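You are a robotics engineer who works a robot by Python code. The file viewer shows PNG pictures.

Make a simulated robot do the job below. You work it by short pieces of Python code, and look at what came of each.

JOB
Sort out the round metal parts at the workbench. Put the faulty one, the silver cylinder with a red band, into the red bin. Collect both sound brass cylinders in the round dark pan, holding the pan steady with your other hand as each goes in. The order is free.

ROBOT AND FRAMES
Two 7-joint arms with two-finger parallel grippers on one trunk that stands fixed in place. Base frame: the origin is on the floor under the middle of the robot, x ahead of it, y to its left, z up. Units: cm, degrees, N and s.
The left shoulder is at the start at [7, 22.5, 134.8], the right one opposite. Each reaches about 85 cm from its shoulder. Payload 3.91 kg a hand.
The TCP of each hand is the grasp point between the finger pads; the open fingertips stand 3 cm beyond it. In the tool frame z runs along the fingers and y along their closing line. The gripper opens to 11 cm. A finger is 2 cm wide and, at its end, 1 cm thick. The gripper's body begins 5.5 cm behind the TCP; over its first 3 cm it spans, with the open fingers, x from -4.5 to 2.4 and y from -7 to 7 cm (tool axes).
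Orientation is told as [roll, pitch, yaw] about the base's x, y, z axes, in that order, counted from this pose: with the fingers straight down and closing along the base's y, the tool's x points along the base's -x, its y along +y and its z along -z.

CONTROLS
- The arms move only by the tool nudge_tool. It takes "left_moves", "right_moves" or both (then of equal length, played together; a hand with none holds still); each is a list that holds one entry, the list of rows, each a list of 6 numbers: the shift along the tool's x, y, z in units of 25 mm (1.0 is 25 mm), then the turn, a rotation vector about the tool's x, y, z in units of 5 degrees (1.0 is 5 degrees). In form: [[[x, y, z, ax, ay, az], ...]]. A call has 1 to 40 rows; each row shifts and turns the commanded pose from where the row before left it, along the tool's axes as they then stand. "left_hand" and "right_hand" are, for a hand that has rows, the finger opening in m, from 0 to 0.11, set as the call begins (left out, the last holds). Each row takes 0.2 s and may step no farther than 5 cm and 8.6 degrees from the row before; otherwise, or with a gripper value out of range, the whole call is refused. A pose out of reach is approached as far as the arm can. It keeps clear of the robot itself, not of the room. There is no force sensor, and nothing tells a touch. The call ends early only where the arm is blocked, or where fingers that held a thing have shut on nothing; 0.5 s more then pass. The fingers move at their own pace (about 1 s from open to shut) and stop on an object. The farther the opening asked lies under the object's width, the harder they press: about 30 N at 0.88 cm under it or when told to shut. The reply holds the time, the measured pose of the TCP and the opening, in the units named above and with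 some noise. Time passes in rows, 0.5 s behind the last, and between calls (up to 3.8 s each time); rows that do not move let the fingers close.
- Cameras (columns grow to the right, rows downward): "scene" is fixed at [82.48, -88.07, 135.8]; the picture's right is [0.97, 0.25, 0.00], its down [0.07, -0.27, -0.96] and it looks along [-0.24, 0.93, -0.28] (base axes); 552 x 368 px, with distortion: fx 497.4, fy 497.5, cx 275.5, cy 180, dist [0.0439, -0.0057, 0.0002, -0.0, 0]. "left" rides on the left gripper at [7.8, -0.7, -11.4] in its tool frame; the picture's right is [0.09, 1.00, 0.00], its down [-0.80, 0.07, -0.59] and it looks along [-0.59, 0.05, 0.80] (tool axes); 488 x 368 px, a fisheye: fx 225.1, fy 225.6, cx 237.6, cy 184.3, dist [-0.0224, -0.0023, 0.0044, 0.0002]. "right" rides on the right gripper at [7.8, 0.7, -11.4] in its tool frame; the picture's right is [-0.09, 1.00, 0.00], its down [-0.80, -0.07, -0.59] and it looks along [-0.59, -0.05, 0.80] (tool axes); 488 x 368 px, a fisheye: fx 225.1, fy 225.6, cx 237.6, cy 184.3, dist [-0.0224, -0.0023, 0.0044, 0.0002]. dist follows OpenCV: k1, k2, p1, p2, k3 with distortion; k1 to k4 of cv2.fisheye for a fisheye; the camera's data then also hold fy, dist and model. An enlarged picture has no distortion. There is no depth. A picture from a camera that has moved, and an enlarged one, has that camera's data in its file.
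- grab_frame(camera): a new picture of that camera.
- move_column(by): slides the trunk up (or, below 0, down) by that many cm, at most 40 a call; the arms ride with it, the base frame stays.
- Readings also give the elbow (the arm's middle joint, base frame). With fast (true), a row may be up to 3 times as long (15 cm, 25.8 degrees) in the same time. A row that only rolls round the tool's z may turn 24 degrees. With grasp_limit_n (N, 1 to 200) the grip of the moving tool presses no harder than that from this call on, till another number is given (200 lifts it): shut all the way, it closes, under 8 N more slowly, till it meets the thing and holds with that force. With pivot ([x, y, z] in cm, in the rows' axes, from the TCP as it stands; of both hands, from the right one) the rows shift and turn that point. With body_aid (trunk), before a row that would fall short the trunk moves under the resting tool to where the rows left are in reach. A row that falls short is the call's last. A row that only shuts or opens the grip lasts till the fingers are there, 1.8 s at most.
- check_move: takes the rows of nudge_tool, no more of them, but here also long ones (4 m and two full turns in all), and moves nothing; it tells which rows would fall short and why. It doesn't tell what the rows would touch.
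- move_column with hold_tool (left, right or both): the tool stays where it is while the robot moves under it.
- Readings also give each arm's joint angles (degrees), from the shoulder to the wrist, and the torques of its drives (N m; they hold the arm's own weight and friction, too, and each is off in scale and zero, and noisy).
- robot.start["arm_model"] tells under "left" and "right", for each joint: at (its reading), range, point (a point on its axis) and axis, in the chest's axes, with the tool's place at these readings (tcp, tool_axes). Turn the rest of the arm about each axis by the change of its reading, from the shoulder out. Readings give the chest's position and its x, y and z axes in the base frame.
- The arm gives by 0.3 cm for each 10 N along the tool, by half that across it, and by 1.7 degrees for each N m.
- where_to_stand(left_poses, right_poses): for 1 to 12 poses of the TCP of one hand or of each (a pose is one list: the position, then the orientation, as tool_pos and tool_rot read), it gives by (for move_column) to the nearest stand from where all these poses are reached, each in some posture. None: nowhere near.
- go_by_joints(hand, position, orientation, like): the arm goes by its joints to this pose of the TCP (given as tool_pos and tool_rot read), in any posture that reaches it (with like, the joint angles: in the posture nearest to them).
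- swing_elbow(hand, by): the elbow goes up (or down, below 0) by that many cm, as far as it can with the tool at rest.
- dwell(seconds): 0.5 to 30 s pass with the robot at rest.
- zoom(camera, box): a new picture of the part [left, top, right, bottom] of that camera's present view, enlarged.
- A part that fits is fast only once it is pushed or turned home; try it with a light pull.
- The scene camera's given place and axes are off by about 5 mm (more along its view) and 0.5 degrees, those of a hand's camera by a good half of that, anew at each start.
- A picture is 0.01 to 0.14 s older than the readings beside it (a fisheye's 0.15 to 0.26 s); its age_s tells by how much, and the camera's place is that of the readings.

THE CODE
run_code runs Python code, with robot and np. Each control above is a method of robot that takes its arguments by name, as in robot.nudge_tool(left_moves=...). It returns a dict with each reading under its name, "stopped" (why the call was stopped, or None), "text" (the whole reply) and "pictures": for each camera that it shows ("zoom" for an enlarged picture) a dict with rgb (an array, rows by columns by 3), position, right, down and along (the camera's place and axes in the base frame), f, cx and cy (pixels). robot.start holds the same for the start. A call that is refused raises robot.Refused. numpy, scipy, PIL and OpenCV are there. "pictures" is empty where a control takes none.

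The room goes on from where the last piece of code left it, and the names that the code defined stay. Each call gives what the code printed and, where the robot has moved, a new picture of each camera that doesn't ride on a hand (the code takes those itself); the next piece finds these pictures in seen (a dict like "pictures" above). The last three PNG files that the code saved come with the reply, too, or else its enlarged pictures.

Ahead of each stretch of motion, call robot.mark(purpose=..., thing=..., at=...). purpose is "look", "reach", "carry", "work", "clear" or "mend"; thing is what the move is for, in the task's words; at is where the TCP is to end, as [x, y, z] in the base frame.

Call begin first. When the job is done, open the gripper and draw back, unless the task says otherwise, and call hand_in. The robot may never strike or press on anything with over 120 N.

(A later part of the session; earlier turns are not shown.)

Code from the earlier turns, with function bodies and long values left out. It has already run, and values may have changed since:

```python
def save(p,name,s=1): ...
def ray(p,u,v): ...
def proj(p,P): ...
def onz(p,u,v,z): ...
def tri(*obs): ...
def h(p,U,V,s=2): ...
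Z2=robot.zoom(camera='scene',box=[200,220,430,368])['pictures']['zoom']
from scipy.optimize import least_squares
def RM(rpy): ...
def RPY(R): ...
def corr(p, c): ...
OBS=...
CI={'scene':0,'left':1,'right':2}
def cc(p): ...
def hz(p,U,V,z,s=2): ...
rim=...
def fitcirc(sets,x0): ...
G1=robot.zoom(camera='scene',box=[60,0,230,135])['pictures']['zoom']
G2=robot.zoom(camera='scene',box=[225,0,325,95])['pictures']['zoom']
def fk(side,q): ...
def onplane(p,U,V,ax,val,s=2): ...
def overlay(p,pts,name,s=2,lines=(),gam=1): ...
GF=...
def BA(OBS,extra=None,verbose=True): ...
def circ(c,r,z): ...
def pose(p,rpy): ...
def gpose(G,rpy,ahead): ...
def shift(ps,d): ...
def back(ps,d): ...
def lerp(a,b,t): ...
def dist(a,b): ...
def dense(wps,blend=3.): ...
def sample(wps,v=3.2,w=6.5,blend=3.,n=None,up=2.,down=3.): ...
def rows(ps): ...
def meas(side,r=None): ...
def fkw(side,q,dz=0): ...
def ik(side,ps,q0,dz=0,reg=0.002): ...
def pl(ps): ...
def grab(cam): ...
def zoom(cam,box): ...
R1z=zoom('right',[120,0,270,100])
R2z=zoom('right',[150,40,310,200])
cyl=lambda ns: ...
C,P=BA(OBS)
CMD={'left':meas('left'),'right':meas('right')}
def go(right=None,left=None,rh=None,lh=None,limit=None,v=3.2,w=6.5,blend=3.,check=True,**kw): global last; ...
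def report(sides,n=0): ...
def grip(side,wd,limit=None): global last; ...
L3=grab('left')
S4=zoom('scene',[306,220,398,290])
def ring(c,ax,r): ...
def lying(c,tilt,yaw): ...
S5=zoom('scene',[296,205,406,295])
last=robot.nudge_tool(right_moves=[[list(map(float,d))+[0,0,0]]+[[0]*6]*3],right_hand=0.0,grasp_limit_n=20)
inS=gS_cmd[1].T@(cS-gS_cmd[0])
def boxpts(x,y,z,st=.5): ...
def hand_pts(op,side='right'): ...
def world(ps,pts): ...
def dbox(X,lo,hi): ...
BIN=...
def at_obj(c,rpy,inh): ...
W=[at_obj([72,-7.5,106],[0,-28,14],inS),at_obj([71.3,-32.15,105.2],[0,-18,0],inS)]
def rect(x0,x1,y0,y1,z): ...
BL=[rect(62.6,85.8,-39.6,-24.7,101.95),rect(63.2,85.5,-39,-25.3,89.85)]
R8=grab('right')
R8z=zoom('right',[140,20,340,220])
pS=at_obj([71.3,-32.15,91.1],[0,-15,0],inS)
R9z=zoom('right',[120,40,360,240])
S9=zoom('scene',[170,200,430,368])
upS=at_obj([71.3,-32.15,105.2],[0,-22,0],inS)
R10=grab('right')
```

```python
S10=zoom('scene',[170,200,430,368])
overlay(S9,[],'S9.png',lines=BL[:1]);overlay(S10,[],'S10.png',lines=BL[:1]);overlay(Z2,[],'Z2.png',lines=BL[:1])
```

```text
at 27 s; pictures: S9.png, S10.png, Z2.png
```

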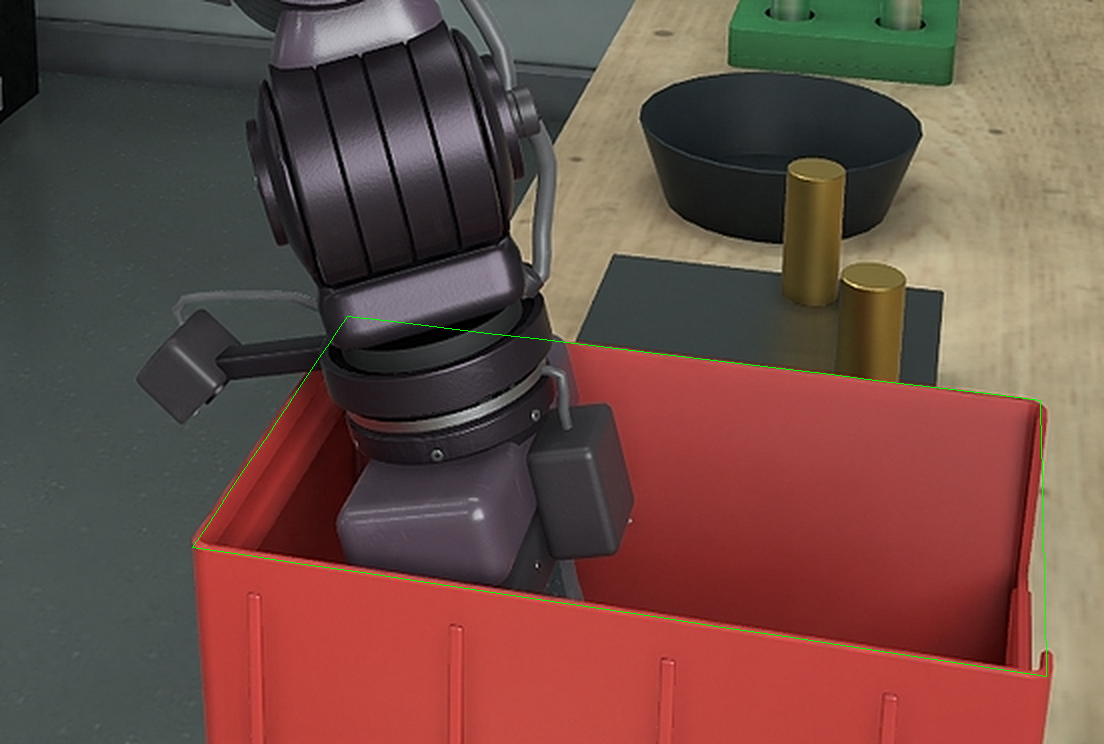

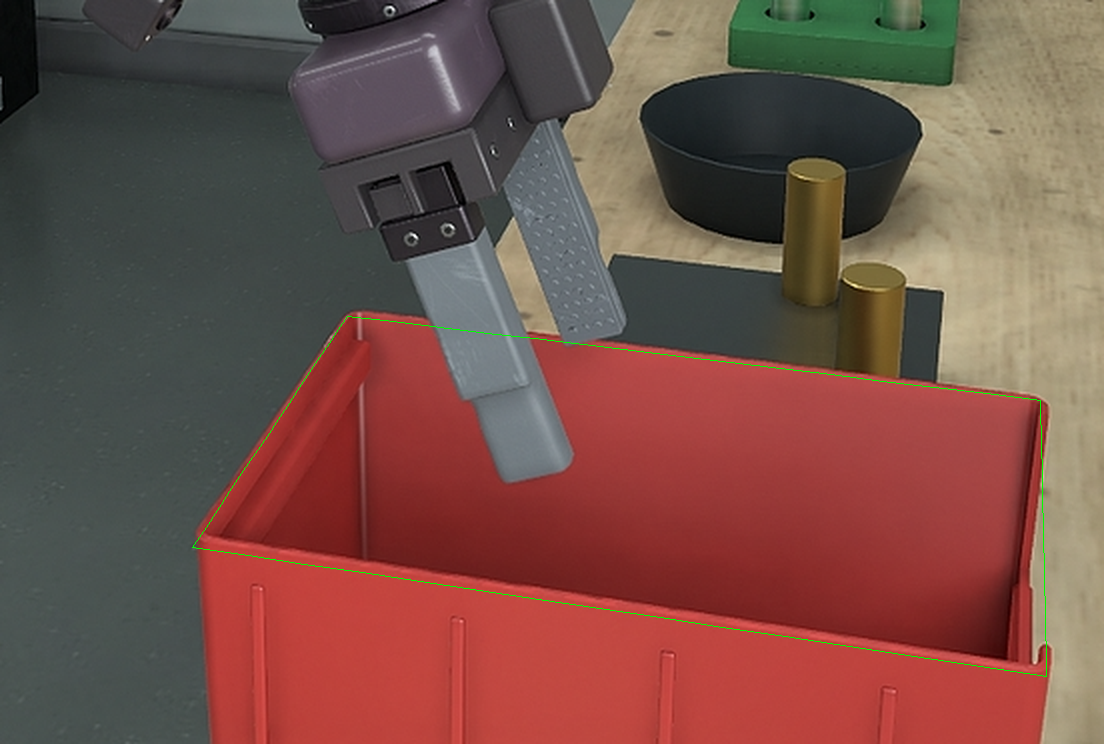

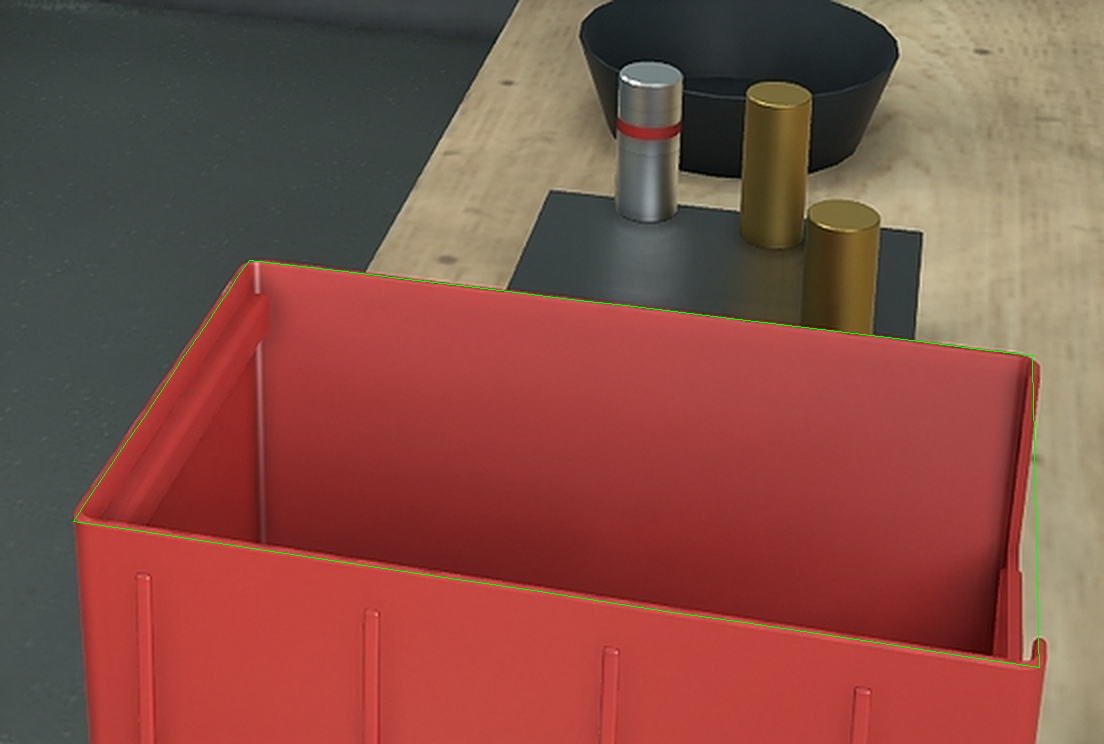

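```python
def fing(ps,op):
    L=[]
    for s in (1,-1):
        for y in (op/2,op/2+1):
            L.append(world(ps,np.array([[1,s*y,0],[1,s*y,3],[-1,s*y,3],[-1,s*y,0]])))
    return L
overlay(S5,[],'a.png',lines=fing(pose([71.16,-7.19,100.73],[-0.1,-30.5,16.9]),10.02))
overlay(S10,[],'b.png',lines=fing(meas('right'),7.47))
overlay(S4,[],'c.png',lines=fing(pose([71.24, -0.43, 102.38],[-2.9, -31.7, 18.6]),5.06)+[circ([73.42,18.88],7.52,94.04),circ([73.42,18.88],6.0,89.53),circ([73.42,18.88],5.8,89.9)])
```

```text
at 27 s; pictures: a.png, b.png, c.png
```

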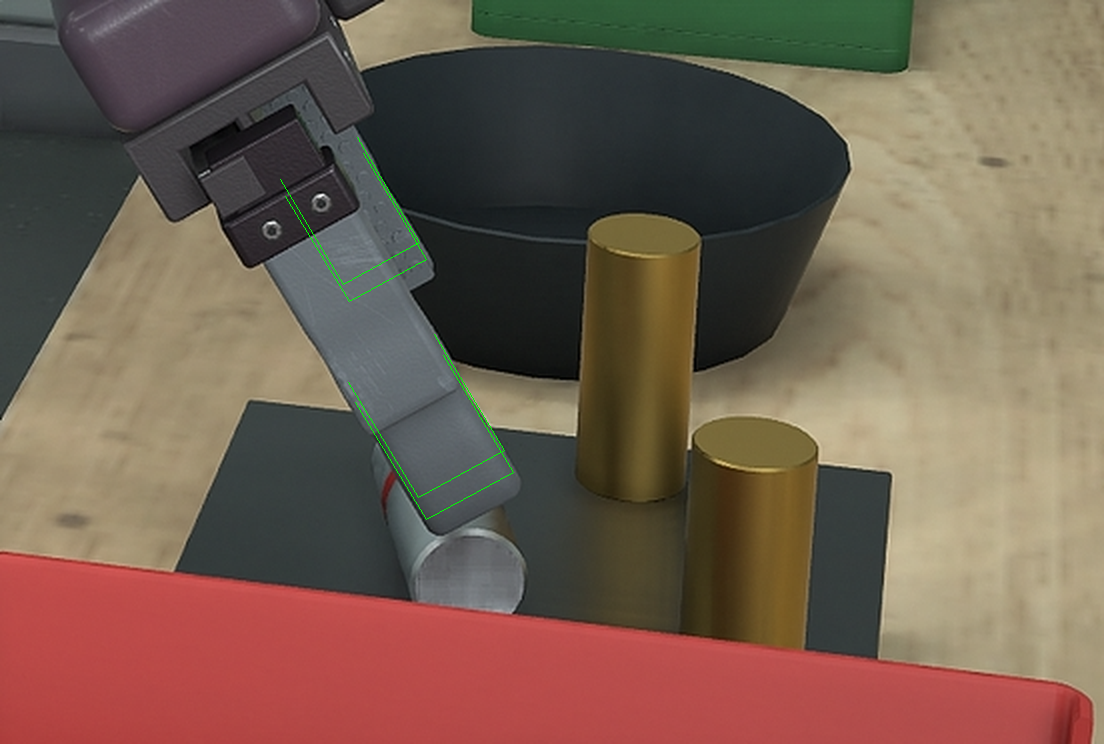

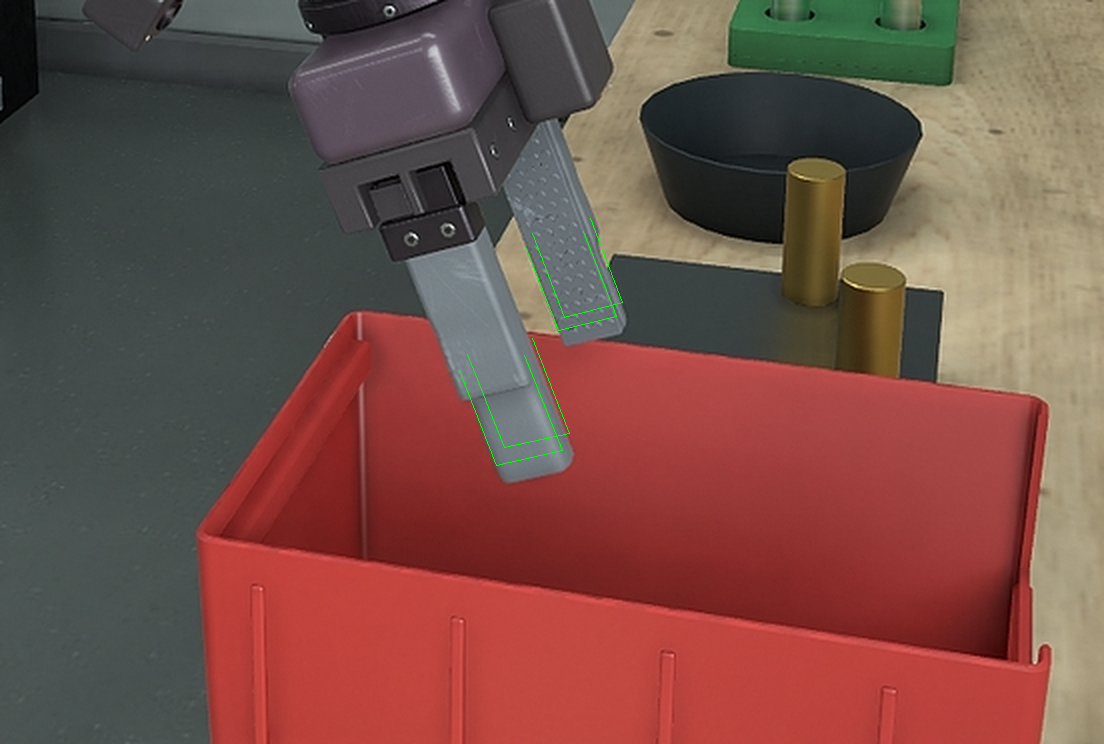

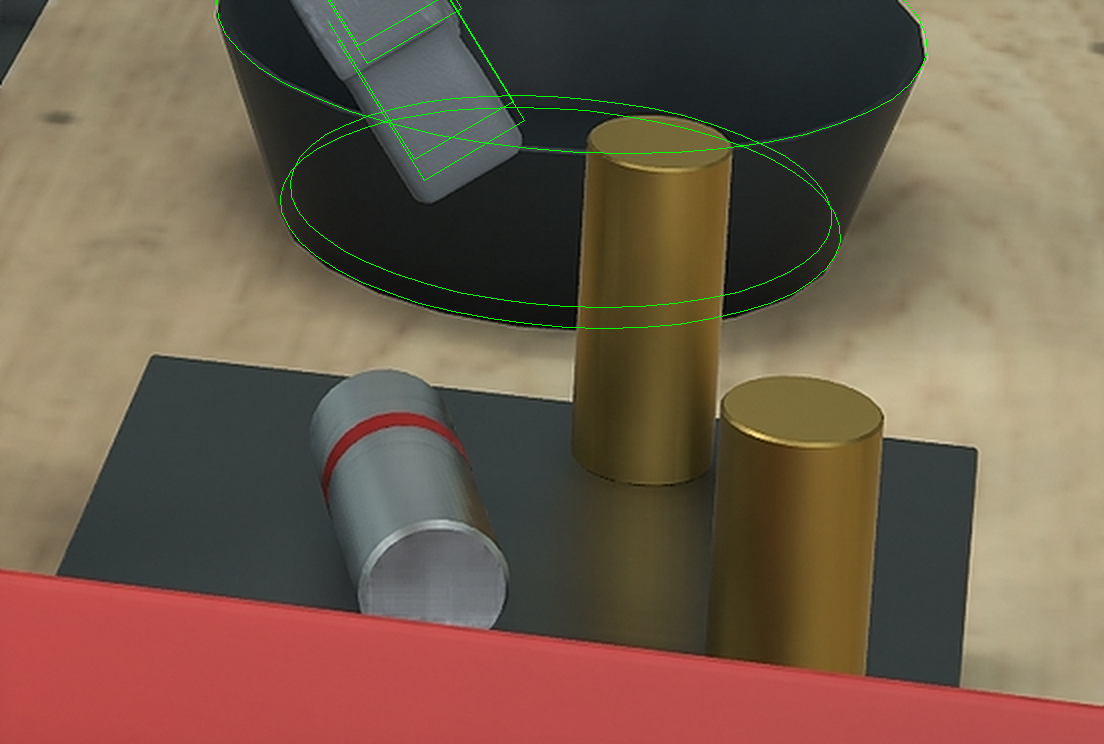

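```python
p5=pose([71.16,-7.19,100.73],[-0.1,-30.5,16.9]);p10=meas('right');pr0=meas('right',robot.start);pl0=meas('left',robot.start)
SF=[(S5,p5,[1,-6.0,3],(433,538)),(S5,p5,[-1,-6.0,3],(522,491)),(S5,p5,[-1,5.0,3],(433,278)),
    (S10,p10,[1,-4.73,3],(503,485)),(S10,p10,[-1,-4.73,3],(569,470)),(S10,p10,[1,3.73,3],(565,344)),(S10,p10,[-1,3.73,3],(622,335)),
    (G1,pr0,[1,-6.5,3],(535,706)),(G1,pr0,[-1,-6.5,3],(624,709)),(G1,pr0,[1,5.5,3],(772,621)),(G1,pr0,[-1,5.5,3],(843,624)),
    (G2,pl0,[1,-6.5,3],(529,680)),(G2,pl0,[-1,-6.5,3],(603,682)),(G2,pl0,[1,5.5,3],(637,639)),(G2,pl0,[-1,5.5,3],(703,641))]
for p,ps,x,(U,V) in SF: print((proj(cc(p),world(ps,np.array([x])))[0]+.5)*2-.5-[U,V])
def BA2(OBS):
    names=list(OBS)
    x0=np.concatenate([C.ravel(),[2.4,4.4,2.4,6.5,2.4,1,9.3,.9,3,5.5]]+[P[n] for n in names])
    def res(x):
        C=x[:18].reshape(3,6);g=x[18:28];P=dict(zip(names,x[28:].reshape(-1,3)))
        r=list(C[0]/[.5,.5,.8,.5,.5,.5])+list(C[1]/.3)+list(C[2]/.3)
        for n in names:
            for p,u,v in OBS[n]:
                sig=max(0.6,p['f']*0.0007)*(2 if (p is R1z or p is R2z) else 1)
                r+=list((proj(corr(p,C[CI[p['cam']]]),P[n])[0]-[u,v])/sig)
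        G=np.array([[g[0],-g[1],-g[3]],[g[0],-g[2],-g[3]],[g[0],g[2],-g[3]],[g[0],g[1],-g[3]],[g[4],g[5],-g[6]],[g[7],-g[9],g[8]],[g[7],g[9],g[8]],[-g[7],-g[9],g[8]],[-g[7],g[9],g[8]]])
        for side,(p,uv) in GF.items():
            r+=list(((proj(corr(p,C[CI[side]]),world(meas(side,robot.start),G))-((np.array(uv)+.5)/2-.5))/0.6).ravel())
        r.append((g[8]-3)/.1);r.append((g[9]-5.5)/.15);r.append((g[0]-2.4)/.1)
        for p,ps,xx,(U,V) in SF: r+=list(((proj(corr(p,C[0]),world(ps,np.array([xx])))[0]+.5)*2-.5-[U,V])/4)
        for pre in 'pkb':
            zs=np.array([P[n][2] for n in names if n[0]==pre and n[1:].isdigit()]);r+=list((zs-zs.mean())/0.02)
        r.append((P['A'][2]-P['B'][2])/0.03)
        return np.array(r)
    s=least_squares(res,x0)
    C2=s.x[:18].reshape(3,6);P2=dict(zip(names,s.x[28:].reshape(-1,3)))
    print('cost',s.cost,len(s.fun)-len(x0));print(C2.round(2),s.x[18:28])
    for n in names: print(n,P2[n].round(2))
    return C2,P2
Cold,Pold=C,P
C,P=BA2(OBS)
for p,ps,x,(U,V) in SF: print((proj(cc(p),world(ps,np.array([x])))[0]+.5)*2-.5-[U,V])
print(fitcirc(list(rim.values())[:2],[72,17,95,7])[0])
```

```text
[ -7.07 -18.51]
[ -8.93 -18.73]
[ -6.67 -18.53]
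[ -6.21 -19.66]
[ -6.62 -19.23]
[ -6.92 -13.06]
[ -5.46 -18.24]
[-11.57 -15.62]
[-15.4  -14.23]
[-13.61 -11.79]
[-11.46 -11.64]
[-10.88 -13.48]
[-11.04 -13.34]
[-11.99 -11.72]
[-10.92 -11.95]
cost 51.725821054590384 119
[[-0.31  0.3  -0.23 -0.11  0.31 -0.28]
 [ 0.24 -0.02 -0.6   0.15 -0.17 -0.29]
 [-0.13  0.1   0.05  0.06  0.33 -0.03]] [2.34 4.49 2.46 6.55 2.5  0.63 8.91 0.94 2.81 5.53]
silver [71.35 -0.11 99.67]
A [ 79.57 -11.37  99.78]
B [76.48 -1.1  99.78]
p1 [67.34  0.88 93.74]
p2 [ 67.43 -19.01  93.76]
p3 [ 82.21 -18.96  93.77]
p4 [82.26  0.92 93.76]
k1 [ 62.9  -13.72  89.87]
k2 [ 66.71 -10.1   89.87]
k3 [63.01  1.38 89.87]
k4 [61.67 21.34 89.87]
k5 [84.57 31.99 89.87]
k6 [ 89.95 -21.57  89.87]
b1 [ 62.5  -24.82 102.29]
b2 [ 62.48 -39.31 102.29]
[ 4.16 -0.65]
[ 2.45 -0.63]
[ 4.25 -3.44]
[ 0.73 -5.76]
[ 0.43 -5.  ]
[-0.33 -1.13]
[ 1.23 -6.04]
[-1.15  0.84]
[-4.92  2.57]
[-4.04  1.33]
[-1.83  1.73]
[ 0.89 -2.7 ]
[ 0.81 -2.36]
[-0.62 -2.64]
[ 0.52 -2.7 ]
[73.14 18.8  94.37  7.48]
at 27 s; pictures: none, as the robot has not moved
```

```python
from scipy.spatial import cKDTree
PAN=np.array([73.15,18.8,94.38]);AL=np.radians(18.4)
def rimpose(phi,beta,pan=None,depth=.8,ahead=1.5):
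    pan=PAN if pan is None else pan
    f=np.radians(phi);b=np.radians(beta);er=np.array([np.cos(f),np.sin(f),0]);ez=np.array([0,0,1.])
    n=er*np.cos(AL)-ez*np.sin(AL);d=-er*np.sin(AL)-ez*np.cos(AL);t=np.array([np.sin(f),-np.cos(f),0])
    z=d*np.cos(b)+t*np.sin(b);R=np.stack([np.cross(n,z),n,z],1)
    G=pan+er*7.46+d*depth-n*.23
    return (G-z*ahead,R)
def hh(a,oa,b,ob): return cKDTree(world(a,hand_pts(oa,'left'))).query(world(b,hand_pts(ob)))[0].min()
T=52
inB=np.array([0,0,1.0])
gA=at_obj(P['A']-[0,0,1.5],[0,-T,12],inB);gB=at_obj(P['B']-[0,0,1.5],[0,-T,22],inB)
q1=PAN[:2]+[2.0,0.0];q2=PAN[:2]+[-2.0,-2.0]
p1=at_obj([*q1,90.25+4.5],[0,-T,38],inB);p2=at_obj([*q2,90.25+4.5],[0,-T,38],inB)
for phi in (90,80,70):
  for beta in (25,32):
    gP=rimpose(phi,beta)
    Rw=[CMD['right'],back(gB,7),gB,shift(p1,[0,0,8]),p1,back(p1,7),back(gA,7),gA,shift(p2,[0,0,8]),p2]
    Lw=[CMD['left'],back(gP,6)]+[gP]*8
    print(phi,beta,pl(gP)[:3],RPY(gP[1]),[round(hh(gP,.5,shift(p,[0,0,z]),4.5),1) for p in (p1,p2) for z in (0,4,8)],robot.check_move(right_moves=[rows(Rw)],left_moves=[rows(Lw)])['text'])
```

```text
90 25 [72.51607260738896, 26.218352057997755, 94.98345904661076] [-20.16 -23.64   8.37] [np.float64(1.5), np.float64(2.0), np.float64(1.7), np.float64(3.8), np.float64(2.7), np.float64(2.2)] every row is in reach
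90 32 [72.3551211036502, 26.190767635018986, 94.90053721192766] [-21.42 -30.19  11.16] [np.float64(1.5), np.float64(2.1), np.float64(2.0), np.float64(3.7), np.float64(2.6), np.float64(2.1)] every row is in reach
80 25 [73.81388670507286, 26.215730957790313, 94.98345904661076] [-20.16 -23.64  -1.63] [np.float64(1.6), np.float64(2.0), np.float64(1.3), np.float64(4.3), np.float64(3.4), np.float64(2.5)] every row is in reach
80 32 [73.6505904315497, 26.216514539495442, 94.90053721192766] [-21.42 -30.19   1.16] [np.float64(1.6), np.float64(2.2), np.float64(1.9), np.float64(4.2), np.float64(3.3), np.float64(2.5)] every row is in reach
70 25 [75.091528941166, 25.987786624971346, 94.98345904661076] [-20.16 -23.64 -11.63] [np.float64(1.5), np.float64(2.1), np.float64(0.8), np.float64(4.8), np.float64(3.8), np.float64(3.0)] every row is in reach
70 32 [74.93084957249755, 26.01691440262677, 94.90053721192766] [-21.42 -30.19  -8.84] [np.float64(1.5), np.float64(2.2), np.float64(1.5), np.float64(4.7), np.float64(3.6), np.float64(3.0)] every row is in reach
at 27 s; pictures: scene
```

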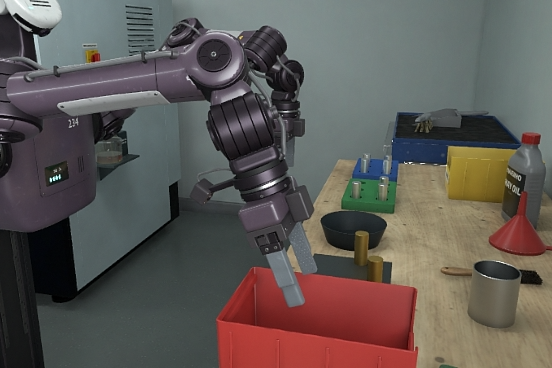

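```python
def panpts(pan=None):
    pan=PAN if pan is None else pan
    a=np.linspace(0,2*np.pi,160)
    return np.concatenate([np.stack([pan[0]+r*np.cos(a),pan[1]+r*np.sin(a),pan[2]-d+0*a],1) for d in np.arange(0,4.4,.25) for r in (7.5-d/3,7.15-d/3)])
def dcyl(X,c,ztop): return float(np.hypot(np.maximum(np.hypot(X[:,0]-c[0],X[:,1]-c[1])-1.25,0),np.maximum(X[:,2]-ztop,0)).min())
PT=cKDTree(panpts())
inB=np.array([0,0,1.2])
gA=at_obj(P['A']-[0,0,1.5],[0,-T,12],inB);gB=at_obj(P['B']-[0,0,1.5],[0,-T,20],inB)
gP=rimpose(82,32)
for yaw in (24,28,32):
    u=np.array([np.cos(np.radians(yaw)),np.sin(np.radians(yaw))]);v=np.array([-u[1],u[0]])
    q1=PAN[:2]+1.8*u-1.4*v;q2=PAN[:2]-3.0*u-1.2*v
    p1=at_obj([*q1,94.75],[0,-T,yaw],inB);p2=at_obj([*q2,94.75],[0,-T,yaw],inB)
    Rw=[CMD['right'],back(gA,7),gA,shift(p1,[0,0,7]),p1,back(p1,7),back(gB,7),gB,shift(p2,[0,0,7]),p2]
    Lw=[CMD['left'],back(gP,6)]+[gP]*8
    print(yaw,q1,q2,'hands',np.array([hh(gP,.5,shift(p,[0,0,z]),4.3) for p in (p1,p2) for z in (0,4,7)]),'pan',np.array([PT.query(world(p,hand_pts(4.3)))[0].min() for p in (p1,p2)]),'cyl',round(dcyl(world(p2,hand_pts(2.5)),q1,96.3),2),robot.check_move(right_moves=[rows(Rw)],left_moves=[rows(Lw)])['text'])
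print('rack',hz(L3,688,370,92.9),hz(L3,851,392,92.9))
```

```text
24 [75.36 18.25] [70.9  16.48] hands [1.23 2.32 2.15 3.9  3.22 2.84] pan [1.16 0.52] cyl 1.71 every row is in reach
28 [75.4  18.41] [71.06 16.33] hands [1.46 2.34 2.1  4.39 3.48 2.96] pan [1.16 0.52] cyl 1.71 every row is in reach
32 [75.42 18.57] [71.24 16.19] hands [1.72 2.34 2.06 4.72 3.75 3.08] pan [1.16 0.51] cyl 1.71 every row is in reach
rack [66.53 37.39 92.9 ] [67.2  59.68 92.9 ]
at 27 s; pictures: scene
```

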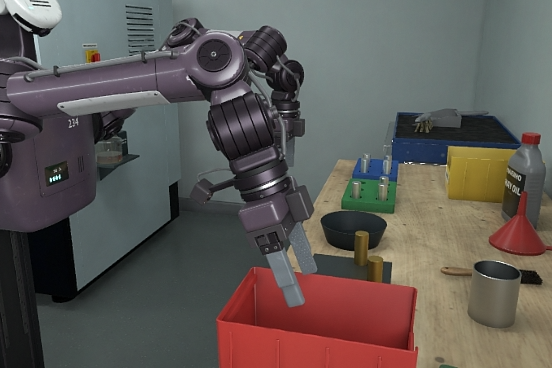

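```python
BIN={'all':([62.3,-39.5,89],[86,-24.1,102.4])}
CMD['left']=pose([56.5,19.05,107.85],[0,0,-0.05]);print(meas('left')[0],last['left_tool_rot'])
Wr=[pose([70.2,-16,107.6],[0,-38,11]),back(gB,6.5)];Wl=[back(gP,6)]
sr=sample([CMD['right']]+Wr,n=20,blend=8);sl=sample([CMD['left']]+Wl,n=20)
print(np.array([dbox(world(p,hand_pts(7.5)),*BIN['all']) for p in sr]))
print(min(dcyl(world(p,hand_pts(7.5)),P[k],99.8) for p in sr for k in 'AB'),min(PT.query(world(p,hand_pts(8)))[0].min() for p in sl))
robot.mark(purpose='reach',thing='first brass cylinder (right hand) and rim of the round dark pan (left hand)',at=pl(gB)[:3])
go(right=Wr,left=Wl,lh=0.045,v=2.6,blend=8,up=4,down=5)
PL=lambda:[circ(PAN,7.48,PAN[2]),circ(PAN,6.0,PAN[2]-4.5)]
R11=zoom('right',[140,60,340,240]);overlay(R11,[],'R11.png',lines=cyl(['A','B']))
L11=zoom('left',[100,40,320,240]);overlay(L11,[],'L11.png',lines=PL(),gam=.7)
S11=zoom('scene',[270,160,410,290]);overlay(S11,[],'S11.png',lines=PL()+cyl(['A','B'])+fing(meas('left'),4.5)+fing(meas('right'),7.5))
```

```text
[ 56.54  19.08 107.75] [0.1, 0.1, 0.0]
[ 1.81  1.82  1.84  1.86  1.89  1.93  1.97  1.97  1.92  2.09  3.21  4.67  6.18  7.46  8.84  9.72 10.76 11.91 12.83 13.36 13.55]
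4.007153639509318 4.121256840053452
right rows 16 t 31.5 [ 70.83  -3.28 103.16] [0.4, -51.6, 19.7] err [ 0.05 -0.1   0.14] [0.1  0.46 0.01] grip 7.47 [110.4, 24.4, -110.0, 82.6, -40.7, -13.4, 129.1] [20.33, 1.21, 7.06, -1.66, 1.37, -0.4, -0.27] elbow [33.69, -33.31, 123.86] chest [0.57, 0.09, 114.83] None
left rows 16 t 31.5 [70.41 28.25 99.71] [-21.2, -30.0, 3.1] err [-0.06 -0.01 -0.02] [0.18 0.2  0.05] grip 4.49 [114.9, 44.3, -122.3, 70.3, -43.2, 24.1, 125.4] [16.3, -3.15, 6.74, -3.85, 0.97, 0.02, 0.11] elbow [27.99, 42.04, 123.68] chest [0.57, 0.09, 114.83] None
at 32 s; pictures: scene, R11.png, L11.png, S11.png
```

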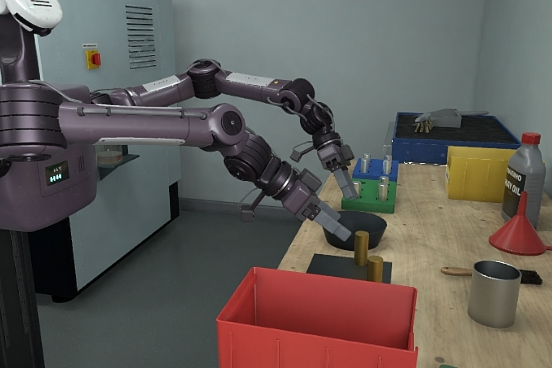

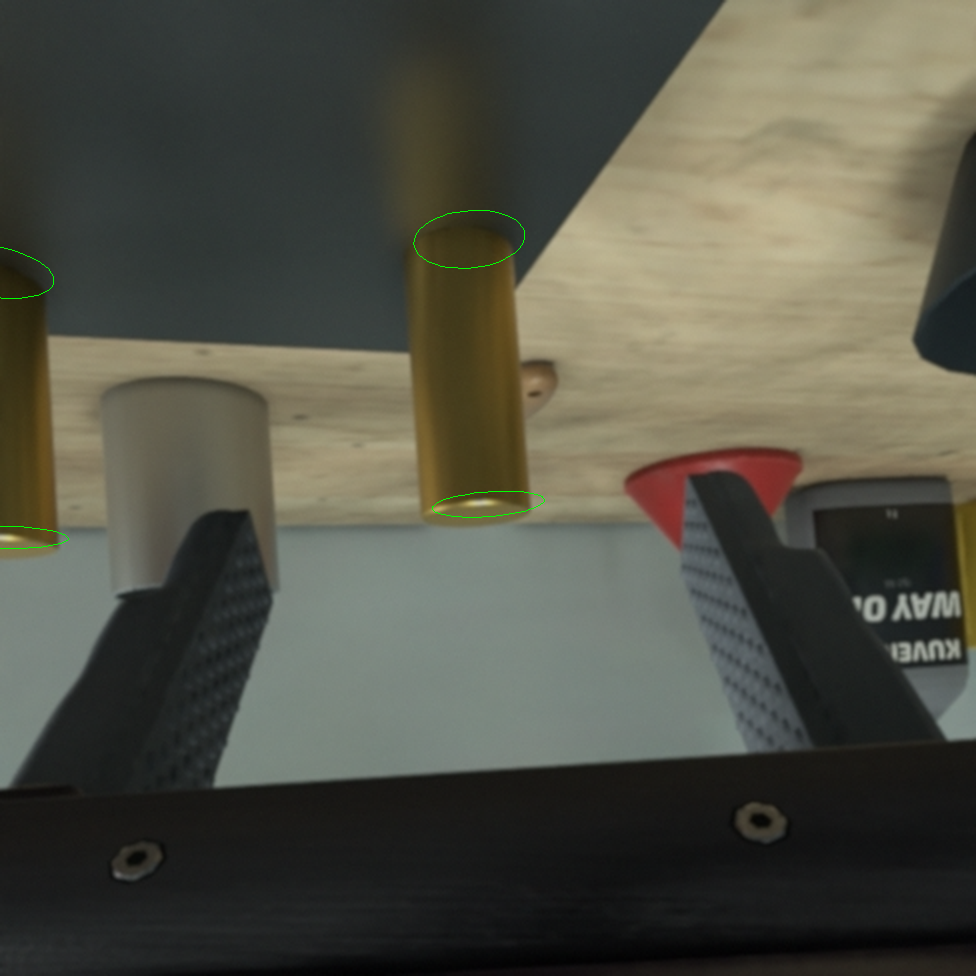

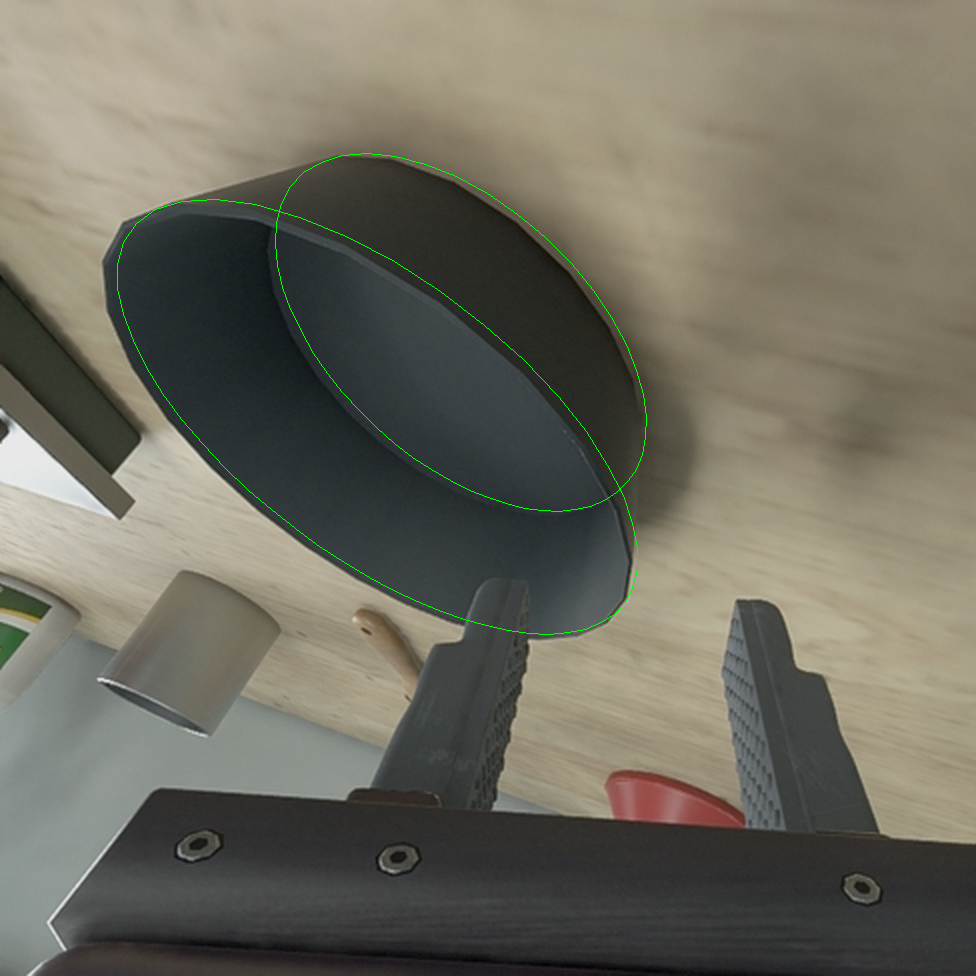

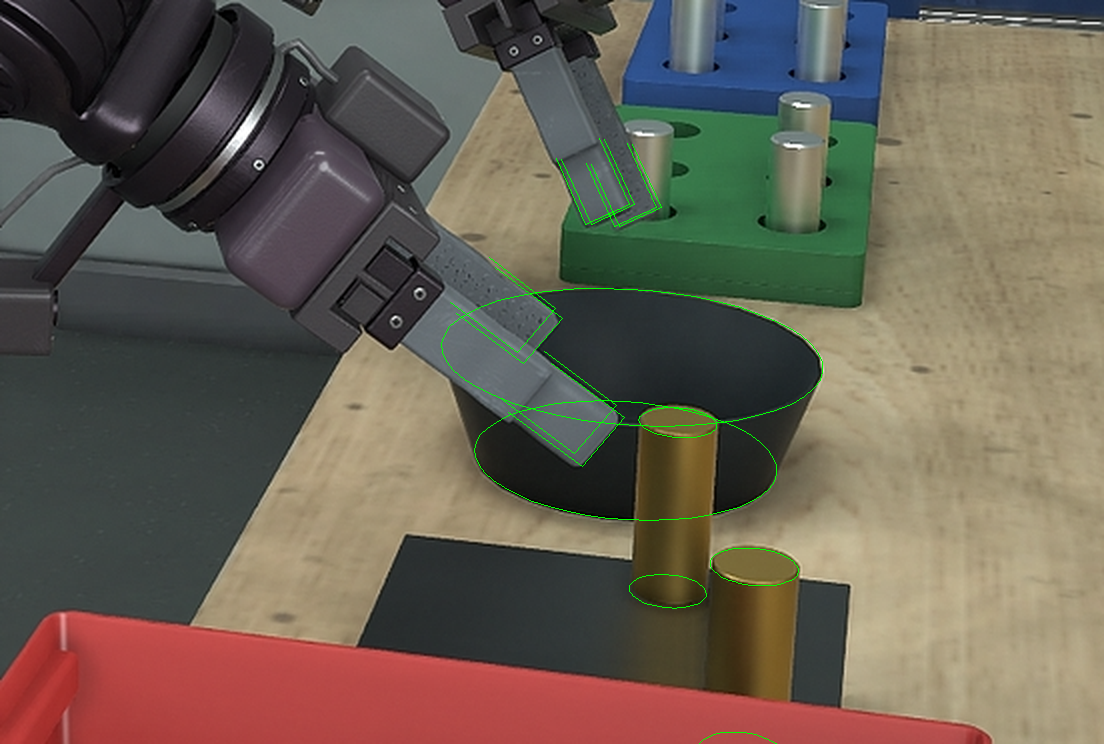

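```python
P['B']=P['B']+[0.25,-0.08,0];P['A']=P['A']+[0.25,-0.08,0];PAN=PAN+[0.15,-0.12,0.03]
gB=at_obj(P['B']-[0,0,1.5],[0,-T,20],inB);gP=rimpose(82,32)
go(right=[gB],left=[gP],v=1.0,up=2,down=3)
R12=zoom('right',[140,60,340,240]);overlay(R12,[],'R12.png',lines=cyl(['A','B']))
L12=zoom('left',[140,60,340,240]);overlay(L12,[],'L12.png',lines=PL(),gam=.7)
S12=zoom('scene',[270,160,410,290]);overlay(S12,[],'S12.png',lines=PL()+cyl(['A','B']))
```

```text
right rows 9 t 33.6 [75.86 -1.55 99.21] [0.4, -51.6, 19.7] err [ 0.02 -0.04  0.19] [0.1  0.46 0.01] grip 7.47 [103.2, 15.4, -111.0, 65.7, -35.4, -9.9, 123.5] [22.58, 1.1, 6.81, -1.32, 1.45, -0.39, -0.15] elbow [35.88, -28.78, 120.83] chest [0.64, 0.1, 114.93] None
left rows 9 t 33.6 [73.42 26.17 94.93] [-21.3, -29.9, 3.1] err [-0.12  0.06 -0.  ] [0.09 0.29 0.  ] grip 4.49 [107.4, 37.1, -123.0, 61.8, -37.0, 24.6, 127.1] [17.61, -2.0, 6.42, -4.31, 1.16, 0.0, 0.13] elbow [30.94, 39.29, 121.34] chest [0.64, 0.1, 114.93] None
at 34 s; pictures: scene, R12.png, L12.png, S12.png
```

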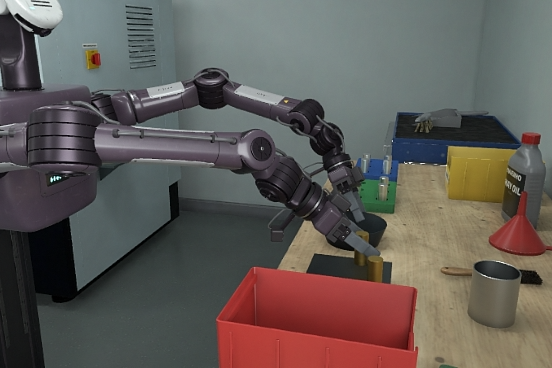

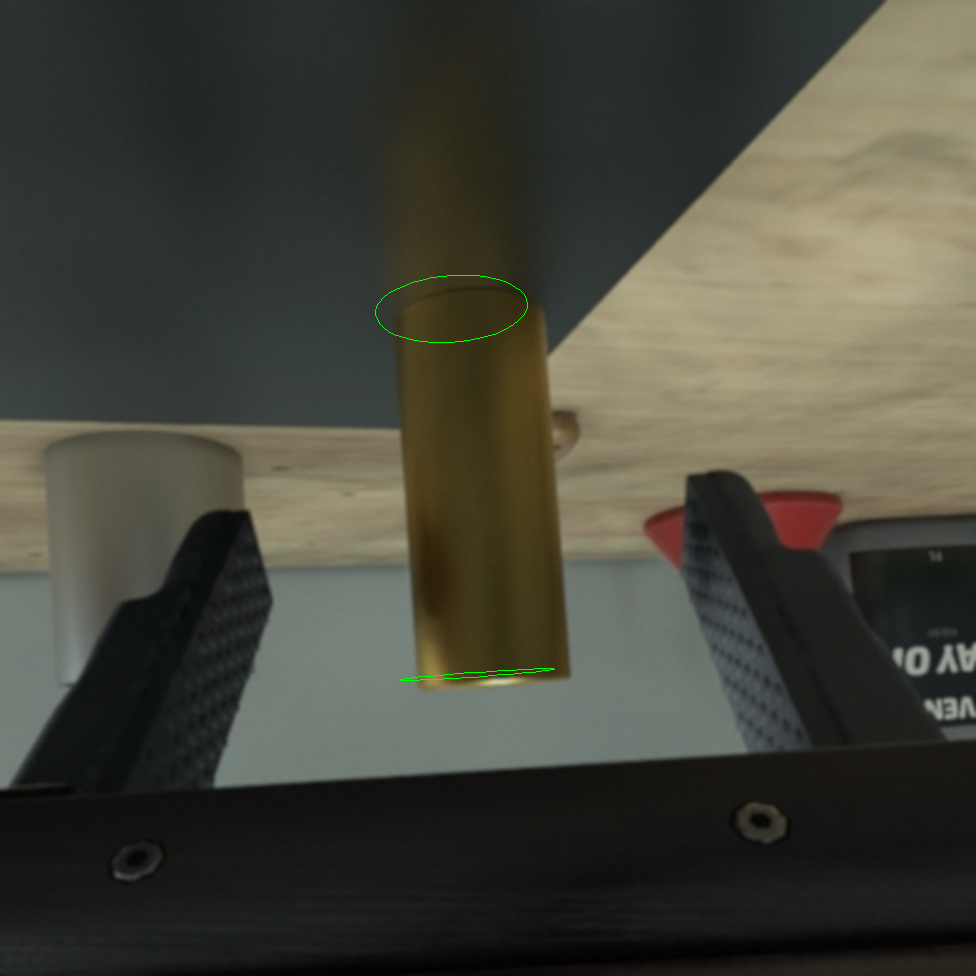

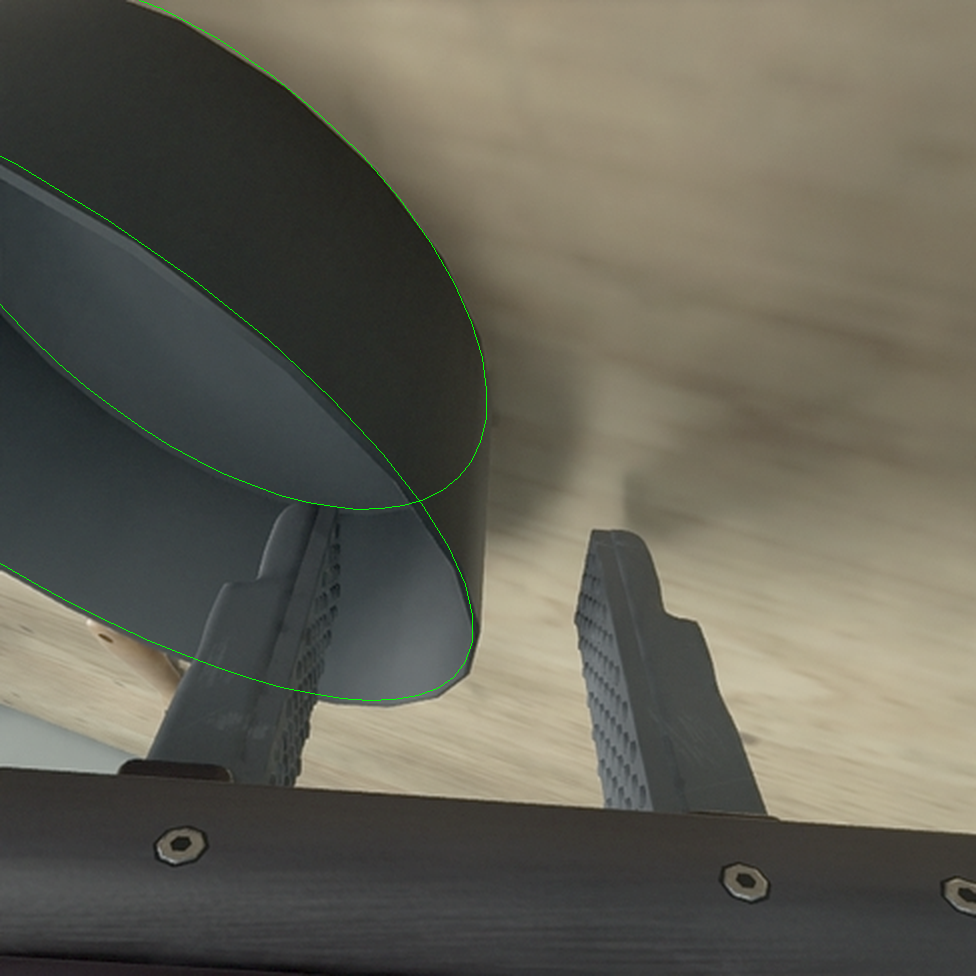

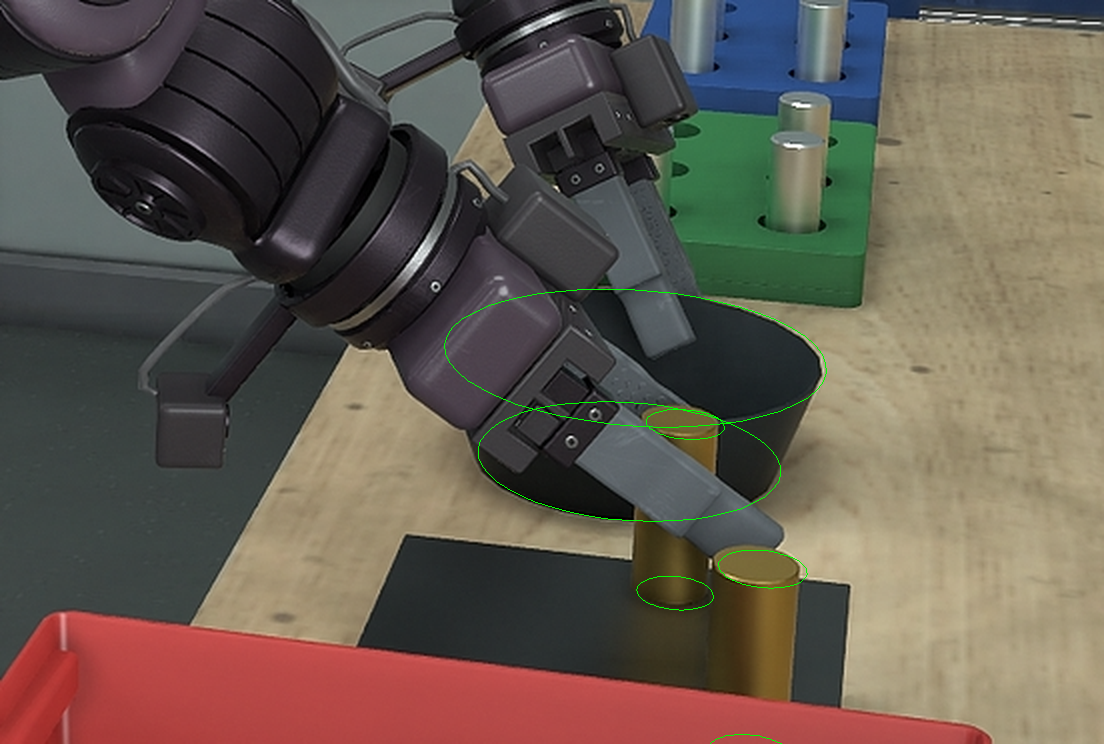

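```python
dr=np.array([0,0.22,0]);dl=np.array([0,0.1,0])
last=robot.nudge_tool(right_moves=[[list(dr/2.5)+[0,0,0]]+[[0]*6]*3],left_moves=[[list(dl/2.5)+[0,0,0]]+[[0]*6]*3],right_hand=0.0,left_hand=0.0,grasp_limit_n=20)
CMD['right']=shift(CMD['right'],CMD['right'][1]@dr);CMD['left']=shift(CMD['left'],CMD['left'][1]@dl)
report(['right','left'])
R13=zoom('right',[140,60,340,240]);overlay(R13,[],'R13.png',lines=cyl(['A','B']))
L13=zoom('left',[100,40,320,240]);overlay(L13,[],'L13.png',lines=PL(),gam=.7)
S13=zoom('scene',[270,160,410,290]);overlay(S13,[],'S13.png',lines=PL()+cyl(['A','B']))
```

```text
right rows 0 t 35.2 [75.9  -1.42 99.22] [0.0, -51.6, 19.8] err [ 0.13 -0.12  0.2 ] [-0.14  0.38 -0.2 ] grip 3.51 [103.8, 14.8, -112.2, 65.7, -35.0, -9.6, 124.5] [22.39, 0.66, 6.33, -1.86, 1.27, -0.4, -0.17] elbow [35.83, -28.22, 121.19] chest [0.64, 0.09, 114.94] None
left rows 0 t 35.2 [73.48 26.27 94.99] [-21.6, -30.1, 3.3] err [-0.07  0.07  0.09] [-0.16  0.08  0.05] grip 0.95 [107.2, 37.2, -122.8, 61.6, -36.8, 24.7, 126.9] [17.26, -1.07, 5.82, -3.51, 1.11, -0.01, 0.1] elbow [30.93, 38.97, 121.34] chest [0.64, 0.09, 114.94] None
at 36 s; pictures: scene, R13.png, L13.png, S13.png
```

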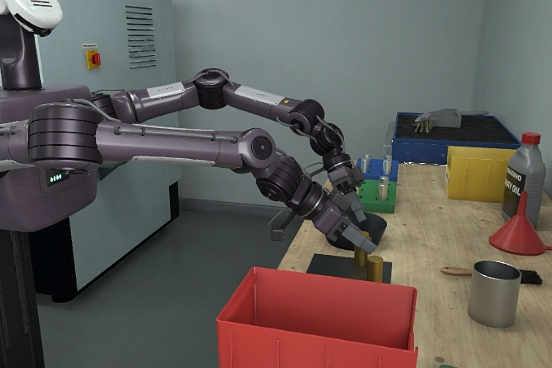

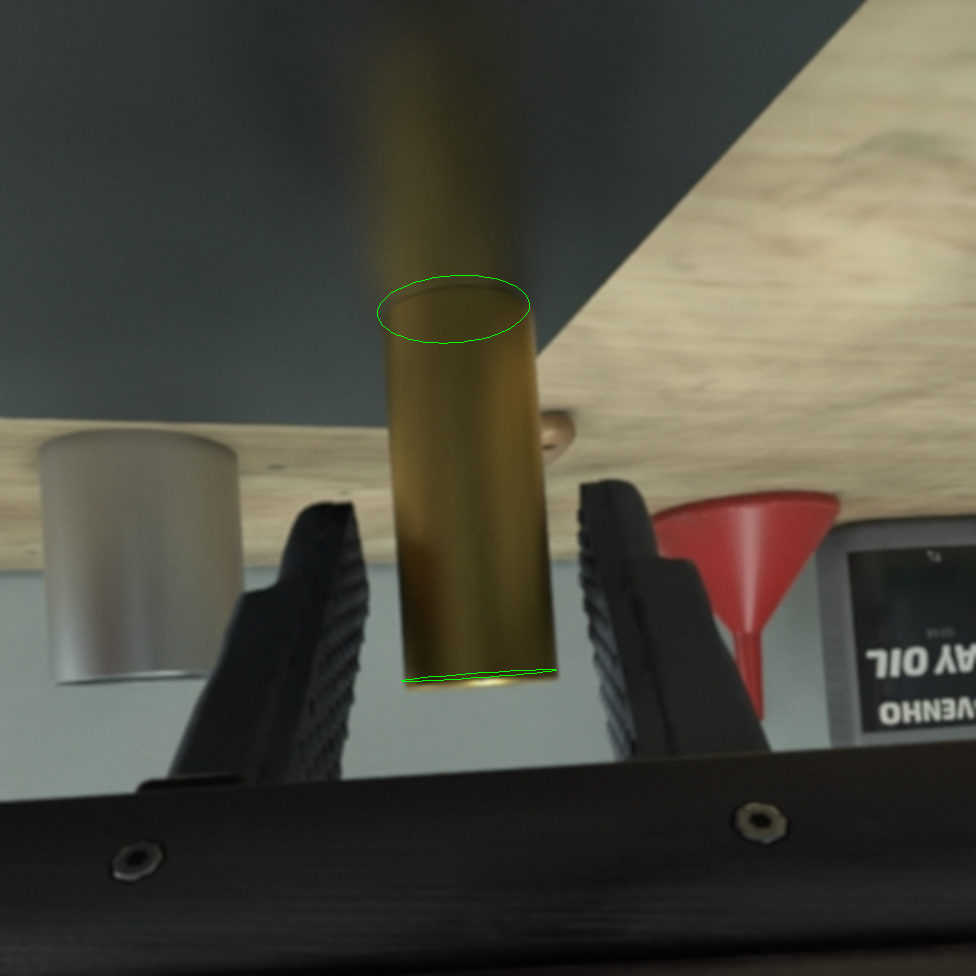

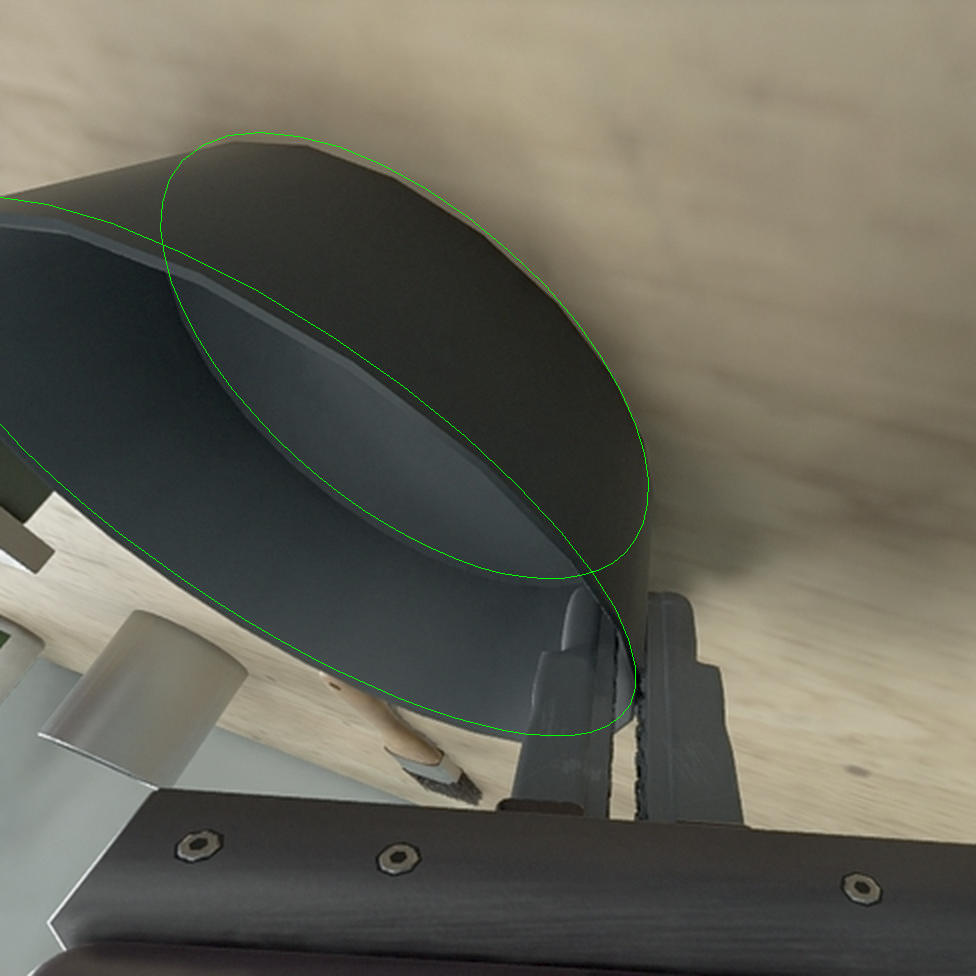

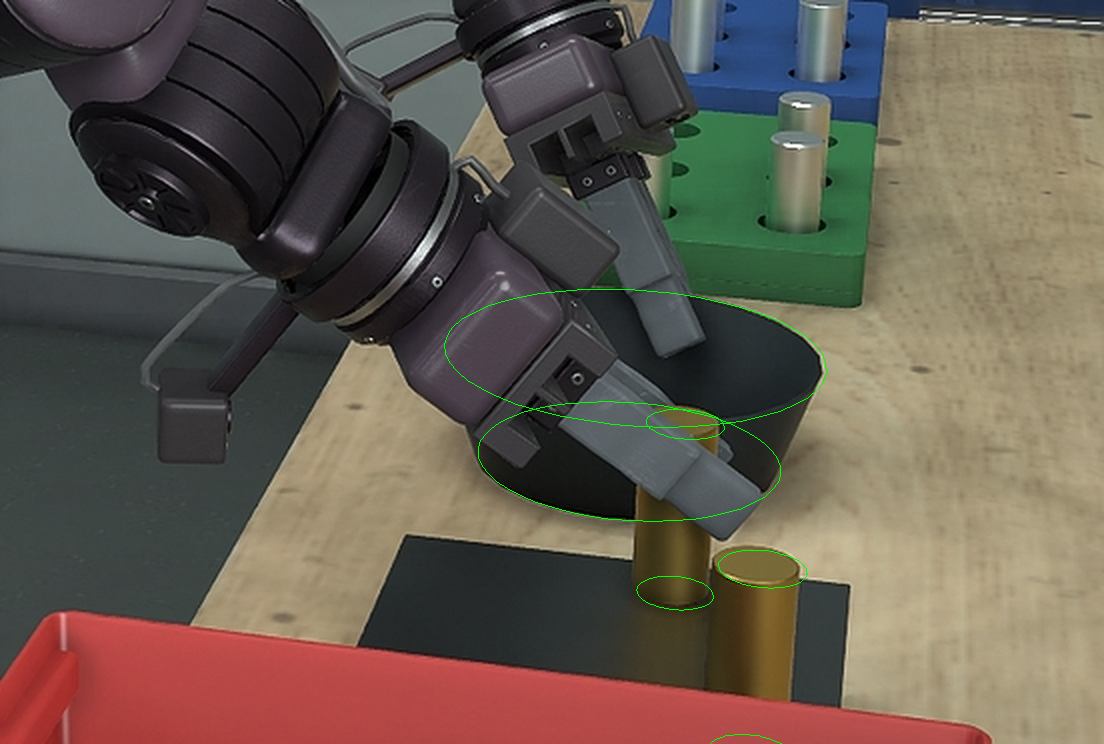

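```python
last=robot.dwell(seconds=0.5);report(['right','left'])
R13=zoom('right',[140,60,340,240]);overlay(R13,[],'R13.png',lines=cyl(['A','B']))
L13=zoom('left',[100,40,320,240]);overlay(L13,[],'L13.png',lines=PL(),gam=.7)
S13=zoom('scene',[270,160,410,290]);overlay(S13,[],'S13.png',lines=PL()+cyl(['A','B']))
```

```text
right rows 0 t 36.1 [75.9  -1.42 99.24] [0.3, -51.9, 19.8] err [ 0.13 -0.12  0.22] [0.14 0.16 0.04] grip 2.48 [103.7, 15.1, -112.0, 66.0, -34.7, -9.8, 124.4] [20.93, 0.88, 5.68, -1.68, 0.89, -0.07, -0.15] elbow [35.86, -28.43, 120.88] chest [0.62, 0.11, 114.95] None
left rows 0 t 36.1 [73.43 26.24 94.86] [-21.5, -30.0, 3.2] err [-0.12  0.04 -0.04] [-0.08  0.18  0.  ] grip 0.41 [107.2, 37.4, -122.8, 61.8, -36.7, 24.6, 126.9] [17.55, -1.84, 5.3, -4.1, 0.98, 0.06, 0.11] elbow [30.71, 39.54, 121.16] chest [0.62, 0.11, 114.95] None
at 36 s; pictures: scene, R13.png, L13.png, S13.png
```

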